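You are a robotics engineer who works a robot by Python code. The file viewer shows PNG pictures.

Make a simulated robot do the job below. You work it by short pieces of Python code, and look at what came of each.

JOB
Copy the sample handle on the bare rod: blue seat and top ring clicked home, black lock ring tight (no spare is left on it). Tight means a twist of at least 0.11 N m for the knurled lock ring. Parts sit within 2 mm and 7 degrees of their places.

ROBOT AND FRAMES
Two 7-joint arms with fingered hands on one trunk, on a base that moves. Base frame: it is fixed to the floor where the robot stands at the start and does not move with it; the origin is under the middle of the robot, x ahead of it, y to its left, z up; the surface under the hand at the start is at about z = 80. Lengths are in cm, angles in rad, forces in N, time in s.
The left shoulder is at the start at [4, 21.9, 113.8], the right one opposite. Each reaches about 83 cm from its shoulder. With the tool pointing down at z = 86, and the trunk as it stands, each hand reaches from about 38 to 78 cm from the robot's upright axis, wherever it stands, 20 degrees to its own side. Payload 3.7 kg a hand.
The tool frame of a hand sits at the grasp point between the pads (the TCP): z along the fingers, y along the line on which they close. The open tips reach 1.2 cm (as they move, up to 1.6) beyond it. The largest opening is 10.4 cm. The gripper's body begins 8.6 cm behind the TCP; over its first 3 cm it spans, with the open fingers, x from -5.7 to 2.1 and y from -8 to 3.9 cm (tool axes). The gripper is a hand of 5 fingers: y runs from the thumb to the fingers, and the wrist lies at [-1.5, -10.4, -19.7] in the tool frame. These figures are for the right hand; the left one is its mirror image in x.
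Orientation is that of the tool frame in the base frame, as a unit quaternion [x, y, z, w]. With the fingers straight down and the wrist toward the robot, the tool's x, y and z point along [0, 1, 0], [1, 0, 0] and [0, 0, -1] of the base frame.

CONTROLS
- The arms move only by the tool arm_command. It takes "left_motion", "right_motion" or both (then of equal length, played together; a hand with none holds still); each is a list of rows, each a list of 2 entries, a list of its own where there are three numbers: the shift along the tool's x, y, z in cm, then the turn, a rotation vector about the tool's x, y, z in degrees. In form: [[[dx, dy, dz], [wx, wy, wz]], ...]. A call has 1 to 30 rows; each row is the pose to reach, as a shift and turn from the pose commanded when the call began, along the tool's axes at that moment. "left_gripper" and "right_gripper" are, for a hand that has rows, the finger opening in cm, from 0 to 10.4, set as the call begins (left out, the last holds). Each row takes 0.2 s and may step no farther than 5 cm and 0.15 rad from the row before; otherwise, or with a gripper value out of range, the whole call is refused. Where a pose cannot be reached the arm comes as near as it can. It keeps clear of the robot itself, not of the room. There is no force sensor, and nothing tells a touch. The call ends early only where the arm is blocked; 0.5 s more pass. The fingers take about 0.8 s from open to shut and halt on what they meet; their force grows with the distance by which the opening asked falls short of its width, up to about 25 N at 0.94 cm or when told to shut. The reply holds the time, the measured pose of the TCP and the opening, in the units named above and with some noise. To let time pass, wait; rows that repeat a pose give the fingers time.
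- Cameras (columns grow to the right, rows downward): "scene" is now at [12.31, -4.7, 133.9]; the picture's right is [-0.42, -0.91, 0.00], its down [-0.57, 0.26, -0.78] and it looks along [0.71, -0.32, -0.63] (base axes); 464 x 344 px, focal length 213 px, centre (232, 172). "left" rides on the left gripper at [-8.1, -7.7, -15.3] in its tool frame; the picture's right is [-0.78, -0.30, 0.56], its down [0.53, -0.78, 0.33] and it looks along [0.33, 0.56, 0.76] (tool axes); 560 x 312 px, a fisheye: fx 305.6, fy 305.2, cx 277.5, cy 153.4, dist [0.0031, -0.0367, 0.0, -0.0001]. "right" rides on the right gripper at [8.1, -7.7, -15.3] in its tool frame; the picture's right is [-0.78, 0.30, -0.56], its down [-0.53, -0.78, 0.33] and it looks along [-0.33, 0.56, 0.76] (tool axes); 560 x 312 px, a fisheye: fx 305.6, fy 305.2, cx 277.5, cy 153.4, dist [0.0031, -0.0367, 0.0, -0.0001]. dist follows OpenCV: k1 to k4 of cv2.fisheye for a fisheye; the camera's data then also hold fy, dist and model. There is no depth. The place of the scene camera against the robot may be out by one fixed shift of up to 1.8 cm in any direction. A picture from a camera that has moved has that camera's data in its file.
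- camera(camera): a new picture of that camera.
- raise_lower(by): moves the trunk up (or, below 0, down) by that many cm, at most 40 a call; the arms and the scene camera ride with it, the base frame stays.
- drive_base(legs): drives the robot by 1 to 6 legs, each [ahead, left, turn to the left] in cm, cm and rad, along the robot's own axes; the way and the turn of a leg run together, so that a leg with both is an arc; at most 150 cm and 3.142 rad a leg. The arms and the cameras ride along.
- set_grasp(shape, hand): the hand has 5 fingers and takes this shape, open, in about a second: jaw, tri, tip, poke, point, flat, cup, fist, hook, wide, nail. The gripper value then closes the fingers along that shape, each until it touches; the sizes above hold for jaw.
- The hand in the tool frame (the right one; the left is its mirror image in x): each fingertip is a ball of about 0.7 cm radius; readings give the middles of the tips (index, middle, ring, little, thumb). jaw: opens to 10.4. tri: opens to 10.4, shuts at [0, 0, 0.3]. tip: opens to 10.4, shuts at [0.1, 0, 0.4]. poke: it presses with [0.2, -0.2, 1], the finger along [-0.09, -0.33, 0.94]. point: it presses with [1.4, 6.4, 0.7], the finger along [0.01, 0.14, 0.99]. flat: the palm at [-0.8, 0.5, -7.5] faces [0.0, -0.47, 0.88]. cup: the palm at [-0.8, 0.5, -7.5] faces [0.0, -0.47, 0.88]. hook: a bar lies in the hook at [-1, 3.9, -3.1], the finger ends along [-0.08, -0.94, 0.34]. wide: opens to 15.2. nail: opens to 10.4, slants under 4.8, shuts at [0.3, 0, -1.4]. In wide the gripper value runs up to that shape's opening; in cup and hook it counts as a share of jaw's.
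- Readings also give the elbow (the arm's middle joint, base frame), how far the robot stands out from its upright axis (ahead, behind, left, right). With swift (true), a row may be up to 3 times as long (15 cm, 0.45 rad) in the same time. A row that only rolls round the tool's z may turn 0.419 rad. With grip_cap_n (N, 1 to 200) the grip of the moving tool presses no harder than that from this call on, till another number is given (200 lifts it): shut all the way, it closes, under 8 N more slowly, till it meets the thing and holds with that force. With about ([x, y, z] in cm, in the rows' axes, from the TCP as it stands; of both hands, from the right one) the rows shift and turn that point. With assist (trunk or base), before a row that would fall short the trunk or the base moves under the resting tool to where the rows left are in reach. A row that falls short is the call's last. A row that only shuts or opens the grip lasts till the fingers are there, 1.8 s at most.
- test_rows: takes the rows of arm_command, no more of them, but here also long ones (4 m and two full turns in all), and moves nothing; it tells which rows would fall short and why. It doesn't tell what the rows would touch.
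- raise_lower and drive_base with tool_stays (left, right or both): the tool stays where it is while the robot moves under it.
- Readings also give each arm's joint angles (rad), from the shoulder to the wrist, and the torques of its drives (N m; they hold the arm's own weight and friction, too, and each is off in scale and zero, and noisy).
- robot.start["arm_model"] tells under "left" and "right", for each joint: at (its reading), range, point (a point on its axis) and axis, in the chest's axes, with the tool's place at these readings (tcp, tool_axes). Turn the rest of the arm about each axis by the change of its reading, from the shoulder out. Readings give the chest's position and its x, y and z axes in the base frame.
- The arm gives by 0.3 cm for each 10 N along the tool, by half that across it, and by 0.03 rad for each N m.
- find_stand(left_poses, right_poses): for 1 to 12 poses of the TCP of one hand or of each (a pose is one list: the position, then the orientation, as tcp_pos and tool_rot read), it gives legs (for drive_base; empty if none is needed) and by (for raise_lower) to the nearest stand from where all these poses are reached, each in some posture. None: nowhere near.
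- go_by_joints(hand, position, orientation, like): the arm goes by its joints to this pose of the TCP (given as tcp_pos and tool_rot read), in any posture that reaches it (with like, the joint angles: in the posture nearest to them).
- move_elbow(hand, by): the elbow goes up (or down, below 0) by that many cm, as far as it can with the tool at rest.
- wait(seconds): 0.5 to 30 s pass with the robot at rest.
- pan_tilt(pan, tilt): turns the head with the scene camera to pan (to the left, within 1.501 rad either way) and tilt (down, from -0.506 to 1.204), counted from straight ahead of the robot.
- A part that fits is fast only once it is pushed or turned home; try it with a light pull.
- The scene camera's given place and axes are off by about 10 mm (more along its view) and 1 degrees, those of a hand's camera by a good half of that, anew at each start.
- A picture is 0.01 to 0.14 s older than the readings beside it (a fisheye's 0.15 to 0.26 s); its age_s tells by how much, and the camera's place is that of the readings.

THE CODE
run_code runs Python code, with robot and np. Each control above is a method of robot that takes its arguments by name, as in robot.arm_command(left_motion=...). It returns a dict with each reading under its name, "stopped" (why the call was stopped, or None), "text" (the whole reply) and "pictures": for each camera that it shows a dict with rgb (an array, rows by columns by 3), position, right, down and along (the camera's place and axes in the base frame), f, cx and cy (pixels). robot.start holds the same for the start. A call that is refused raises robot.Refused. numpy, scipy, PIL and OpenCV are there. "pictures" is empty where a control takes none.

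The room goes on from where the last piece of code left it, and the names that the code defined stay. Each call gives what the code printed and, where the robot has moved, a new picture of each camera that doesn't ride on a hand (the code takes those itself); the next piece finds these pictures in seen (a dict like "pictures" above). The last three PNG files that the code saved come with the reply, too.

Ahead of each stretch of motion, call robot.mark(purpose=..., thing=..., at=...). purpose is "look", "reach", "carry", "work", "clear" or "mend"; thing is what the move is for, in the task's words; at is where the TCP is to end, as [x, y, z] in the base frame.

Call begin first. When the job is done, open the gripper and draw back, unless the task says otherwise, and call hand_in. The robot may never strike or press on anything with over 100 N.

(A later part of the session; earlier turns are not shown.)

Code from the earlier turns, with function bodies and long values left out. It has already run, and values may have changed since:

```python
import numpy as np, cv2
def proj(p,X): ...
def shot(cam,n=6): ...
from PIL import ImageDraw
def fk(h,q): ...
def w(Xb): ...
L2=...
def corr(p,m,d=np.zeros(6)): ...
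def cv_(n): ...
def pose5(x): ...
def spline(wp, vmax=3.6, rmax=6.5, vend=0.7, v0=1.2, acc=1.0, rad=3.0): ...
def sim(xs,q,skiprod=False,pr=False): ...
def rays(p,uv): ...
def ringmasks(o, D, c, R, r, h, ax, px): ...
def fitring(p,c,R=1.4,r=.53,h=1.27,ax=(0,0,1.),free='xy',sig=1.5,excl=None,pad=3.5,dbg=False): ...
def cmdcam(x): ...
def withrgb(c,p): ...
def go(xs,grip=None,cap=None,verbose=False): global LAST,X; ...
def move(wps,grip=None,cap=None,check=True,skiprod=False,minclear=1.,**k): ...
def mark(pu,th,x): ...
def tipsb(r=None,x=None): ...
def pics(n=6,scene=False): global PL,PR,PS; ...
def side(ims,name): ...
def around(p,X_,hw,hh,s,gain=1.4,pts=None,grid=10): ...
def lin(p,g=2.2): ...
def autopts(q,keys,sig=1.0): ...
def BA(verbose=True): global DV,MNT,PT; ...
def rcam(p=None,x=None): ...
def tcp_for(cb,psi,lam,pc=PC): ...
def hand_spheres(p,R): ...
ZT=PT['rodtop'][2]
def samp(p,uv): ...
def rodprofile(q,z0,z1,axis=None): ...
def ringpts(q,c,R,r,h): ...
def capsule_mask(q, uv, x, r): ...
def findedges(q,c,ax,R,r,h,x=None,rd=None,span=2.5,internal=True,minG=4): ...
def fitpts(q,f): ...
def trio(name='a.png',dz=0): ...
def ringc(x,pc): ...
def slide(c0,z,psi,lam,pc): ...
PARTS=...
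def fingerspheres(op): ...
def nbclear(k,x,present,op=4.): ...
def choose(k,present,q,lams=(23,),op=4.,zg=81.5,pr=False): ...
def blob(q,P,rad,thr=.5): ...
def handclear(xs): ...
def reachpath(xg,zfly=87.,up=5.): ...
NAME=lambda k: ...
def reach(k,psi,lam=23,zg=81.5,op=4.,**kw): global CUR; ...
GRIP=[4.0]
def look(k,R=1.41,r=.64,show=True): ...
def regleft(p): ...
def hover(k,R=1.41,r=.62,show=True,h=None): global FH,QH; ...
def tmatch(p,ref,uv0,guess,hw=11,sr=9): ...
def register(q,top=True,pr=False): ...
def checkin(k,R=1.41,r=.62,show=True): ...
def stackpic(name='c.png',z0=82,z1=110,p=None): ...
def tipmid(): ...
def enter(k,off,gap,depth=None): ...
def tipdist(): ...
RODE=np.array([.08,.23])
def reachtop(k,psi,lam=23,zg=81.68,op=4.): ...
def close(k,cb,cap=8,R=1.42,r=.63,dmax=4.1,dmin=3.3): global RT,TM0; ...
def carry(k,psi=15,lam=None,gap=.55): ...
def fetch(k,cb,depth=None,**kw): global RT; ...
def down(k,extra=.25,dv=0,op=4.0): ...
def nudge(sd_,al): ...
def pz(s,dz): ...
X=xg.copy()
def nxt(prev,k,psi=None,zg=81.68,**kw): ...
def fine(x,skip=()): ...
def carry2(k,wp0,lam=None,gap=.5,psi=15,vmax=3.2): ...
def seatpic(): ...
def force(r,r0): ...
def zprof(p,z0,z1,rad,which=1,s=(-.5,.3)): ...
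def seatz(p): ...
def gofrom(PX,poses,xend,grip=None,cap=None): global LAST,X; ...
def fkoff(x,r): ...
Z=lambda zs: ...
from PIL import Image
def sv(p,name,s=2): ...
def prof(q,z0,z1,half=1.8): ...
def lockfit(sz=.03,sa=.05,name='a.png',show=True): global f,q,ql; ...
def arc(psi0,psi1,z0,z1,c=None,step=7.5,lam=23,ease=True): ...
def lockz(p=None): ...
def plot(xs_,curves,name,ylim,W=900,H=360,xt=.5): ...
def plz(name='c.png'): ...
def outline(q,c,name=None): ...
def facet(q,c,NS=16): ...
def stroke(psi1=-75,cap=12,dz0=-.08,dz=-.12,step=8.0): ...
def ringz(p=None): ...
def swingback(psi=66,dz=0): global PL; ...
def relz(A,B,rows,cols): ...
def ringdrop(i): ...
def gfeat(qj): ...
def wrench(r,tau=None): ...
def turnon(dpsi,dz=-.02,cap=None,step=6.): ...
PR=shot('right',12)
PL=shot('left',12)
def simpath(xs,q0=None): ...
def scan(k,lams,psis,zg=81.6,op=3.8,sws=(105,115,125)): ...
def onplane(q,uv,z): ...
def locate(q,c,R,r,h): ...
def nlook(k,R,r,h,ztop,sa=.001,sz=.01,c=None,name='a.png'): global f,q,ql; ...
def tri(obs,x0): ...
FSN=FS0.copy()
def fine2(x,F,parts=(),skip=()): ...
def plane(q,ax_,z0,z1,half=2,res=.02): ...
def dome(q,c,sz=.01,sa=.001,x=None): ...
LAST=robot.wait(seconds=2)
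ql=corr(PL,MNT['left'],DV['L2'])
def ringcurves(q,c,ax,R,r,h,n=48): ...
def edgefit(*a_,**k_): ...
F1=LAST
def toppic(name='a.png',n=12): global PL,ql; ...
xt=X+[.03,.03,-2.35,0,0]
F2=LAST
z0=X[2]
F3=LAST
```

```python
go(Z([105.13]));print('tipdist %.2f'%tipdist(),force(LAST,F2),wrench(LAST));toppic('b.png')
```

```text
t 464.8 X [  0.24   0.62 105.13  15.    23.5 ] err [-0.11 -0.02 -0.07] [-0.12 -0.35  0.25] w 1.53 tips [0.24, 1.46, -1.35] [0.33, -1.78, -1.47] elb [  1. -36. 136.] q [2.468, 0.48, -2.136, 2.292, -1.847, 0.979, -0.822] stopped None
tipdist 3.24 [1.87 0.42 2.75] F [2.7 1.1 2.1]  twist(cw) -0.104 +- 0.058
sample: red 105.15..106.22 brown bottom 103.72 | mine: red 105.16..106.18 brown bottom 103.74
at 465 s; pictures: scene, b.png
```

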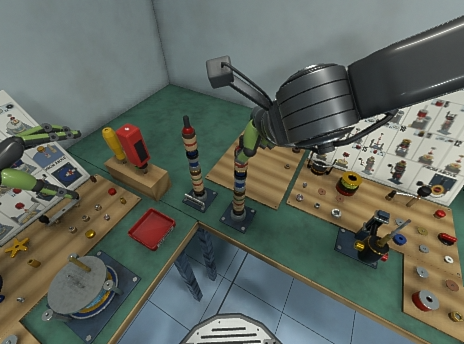

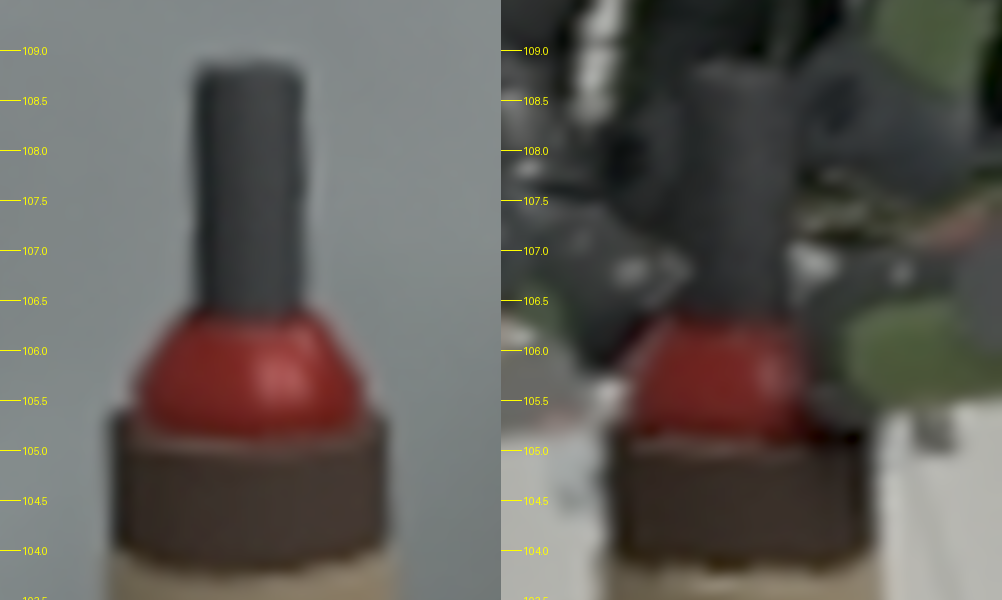

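```python
xe=np.r_[0,-11,115,18,23.5];mark('clear','red top ring',xe)
go(Z([104.9,104.9]),grip=4.3);GRIP[0]=4.3;print(LAST['right_fingertips'])
xs=spline([X,X+[.4,-1.2,5.5,0,0],xe],v0=.8,rad=[4],vend=.7,vmax=3.0);print([fine2(x,FSN)[0] for x in xs],simpath(xs))
assert min(fine2(x,FSN)[0] for x in xs)>.2
go(xs,grip=None)
toppic('b.png');stackpic('a.png',82,110);print(seatz(PL))
```

```text
t 465.7 X [  0.24   0.62 104.9   15.    23.5 ] err [0.02 0.   0.07] [-0.06 -0.5   0.21] w 4.09 tips [0.07, 2.75, -1.43] [0.13, -2.88, -1.44] elb [  1. -36. 136.] q [2.464, 0.48, -2.138, 2.293, -1.855, 0.981, -0.815] stopped None
[[0.07, 2.75, -1.43], [-0.86, -0.41, -5.18], [-2.45, -0.49, -6.12], [-3.7, -0.76, -6.62], [0.13, -2.88, -1.44]]
[1.0, 1.5, 3.6, 5.8, 8.0, 9.9, 11.3, 12.2] ('ikerr 0.000 minq6 0.98 margin 0.14 maxdq 0.11', array([ 2.8 ,  0.96, -2.08,  2.38, -1.39,  1.15, -1.39]), (np.float64(6.5), 'rod'))
t 467.9 X [  0.  -11.  115.   18.   23.5] err [ 0.01 -0.03  0.13] [ 0.01 -0.06  0.22] w 4.25 tips [0.13, 2.87, -1.4] [0.1, -2.98, -1.48] elb [ -0. -51. 130.] q [2.616, 1.009, -1.857, 2.381, -1.428, 1.269, -1.374] stopped None
sample: red 105.20..106.24 brown bottom 103.79 | mine: red 105.24..106.26 brown bottom 103.80
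[(89.93, 89.8), (91.96, 91.88), (94.92, 94.94)]
at 468 s; pictures: scene, b.png, a.png
```

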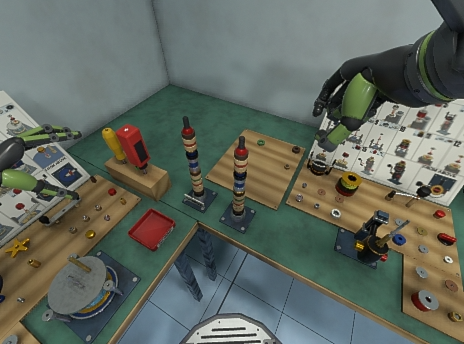

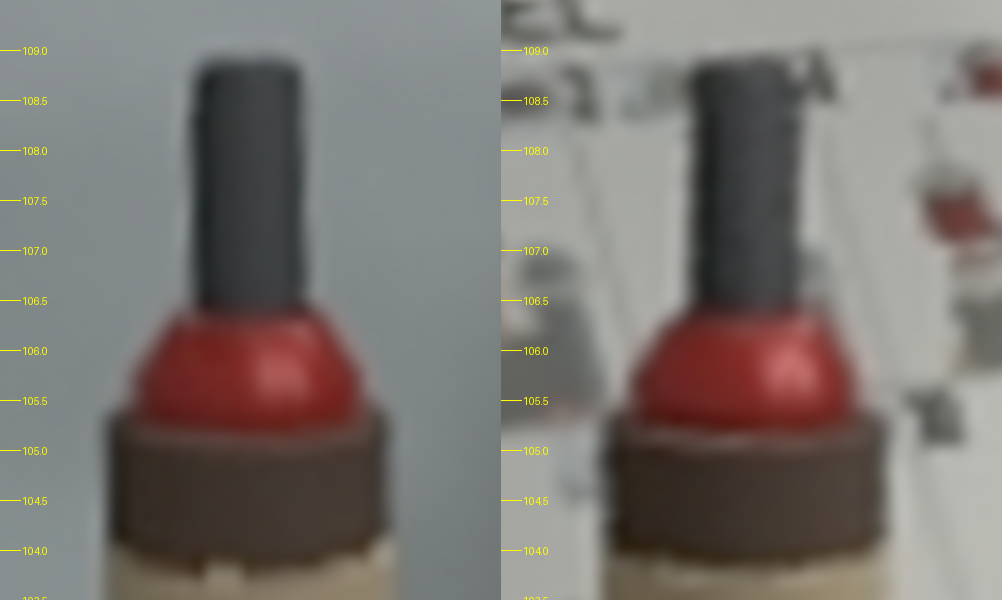

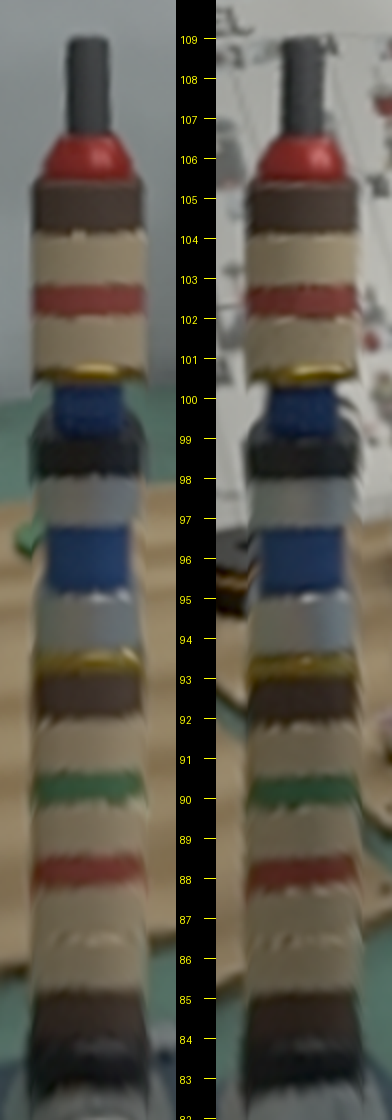

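```python
pics(8,scene=True);sv(PR,'a.png');sv(PL,'b.png')
S0=robot.start['pictures']['scene'];sv(PS,'c.png',2)
q=rcam();q['isright']=True
for kk,R_,h_ in(('green2',1.41,.75),('brown4',1.42,1.27)): print(kk,np.round(proj(q,w(PARTS[kk]))),np.round(proj(corr(PL,MNT['left'],DV['L2']),w(PARTS[kk]))))
```

```text
green2 [265. 108.] [441. 174.]
brown4 [319. 134.] [487. 164.]
at 468 s; pictures: a.png, b.png, c.png
```

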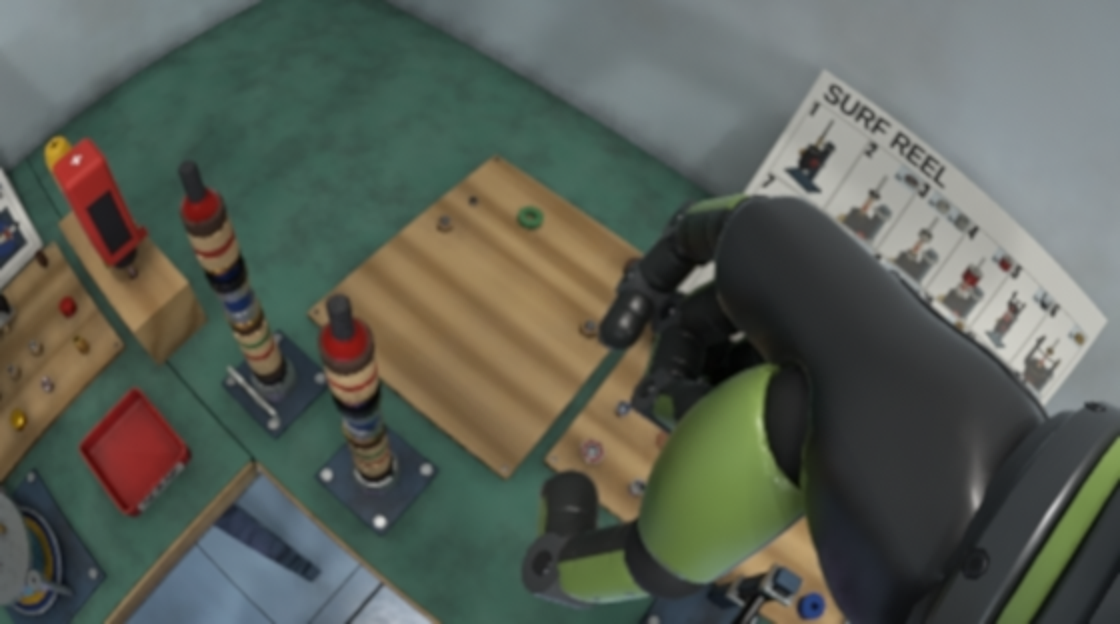

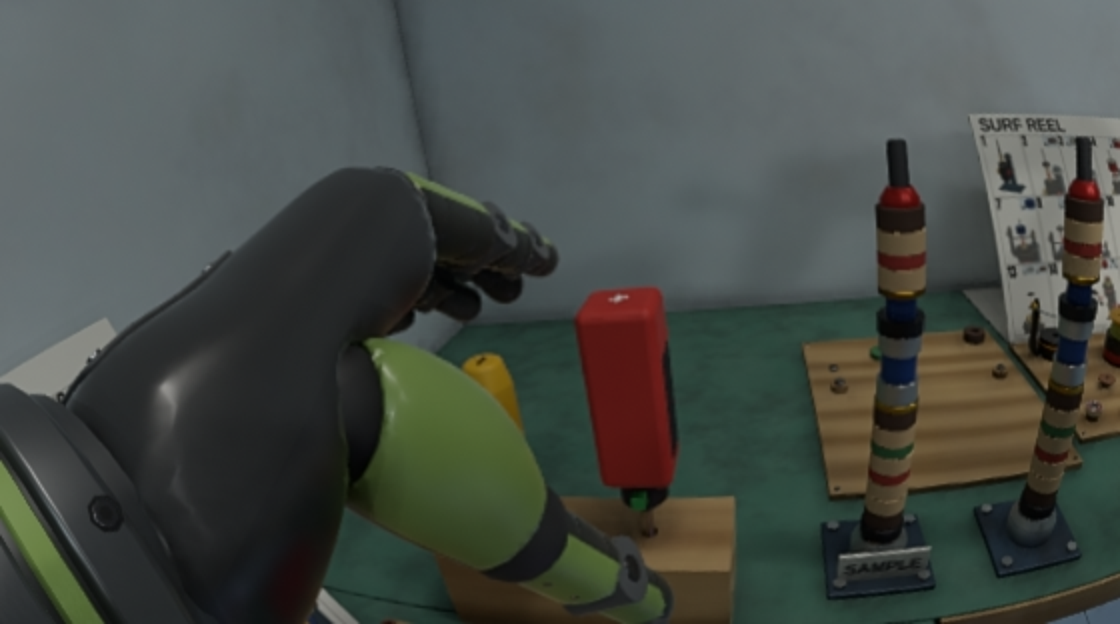

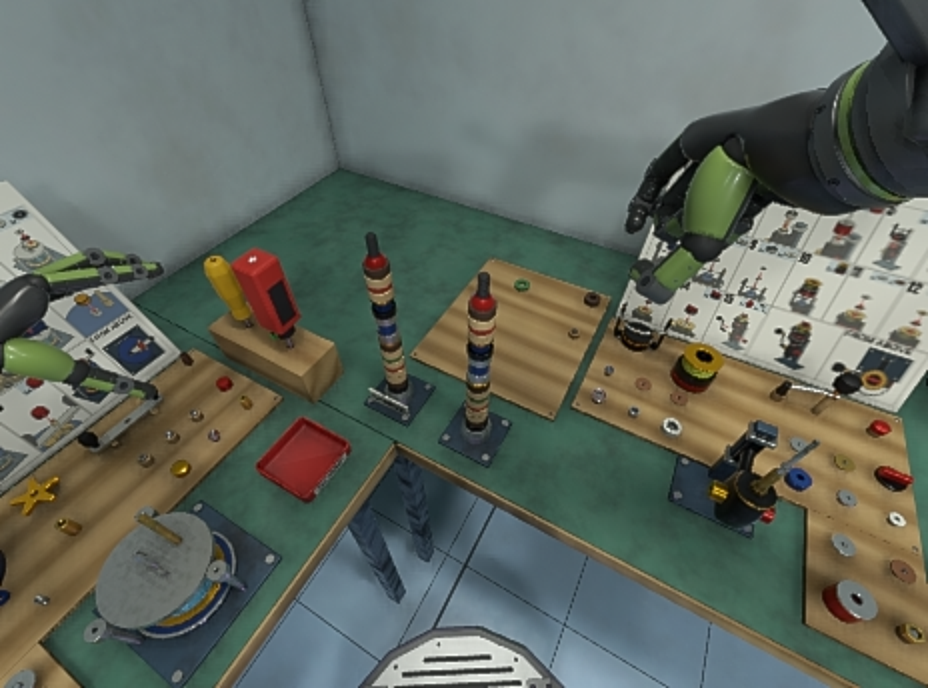

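Request:
hand_in()

```text
Handed in.
```

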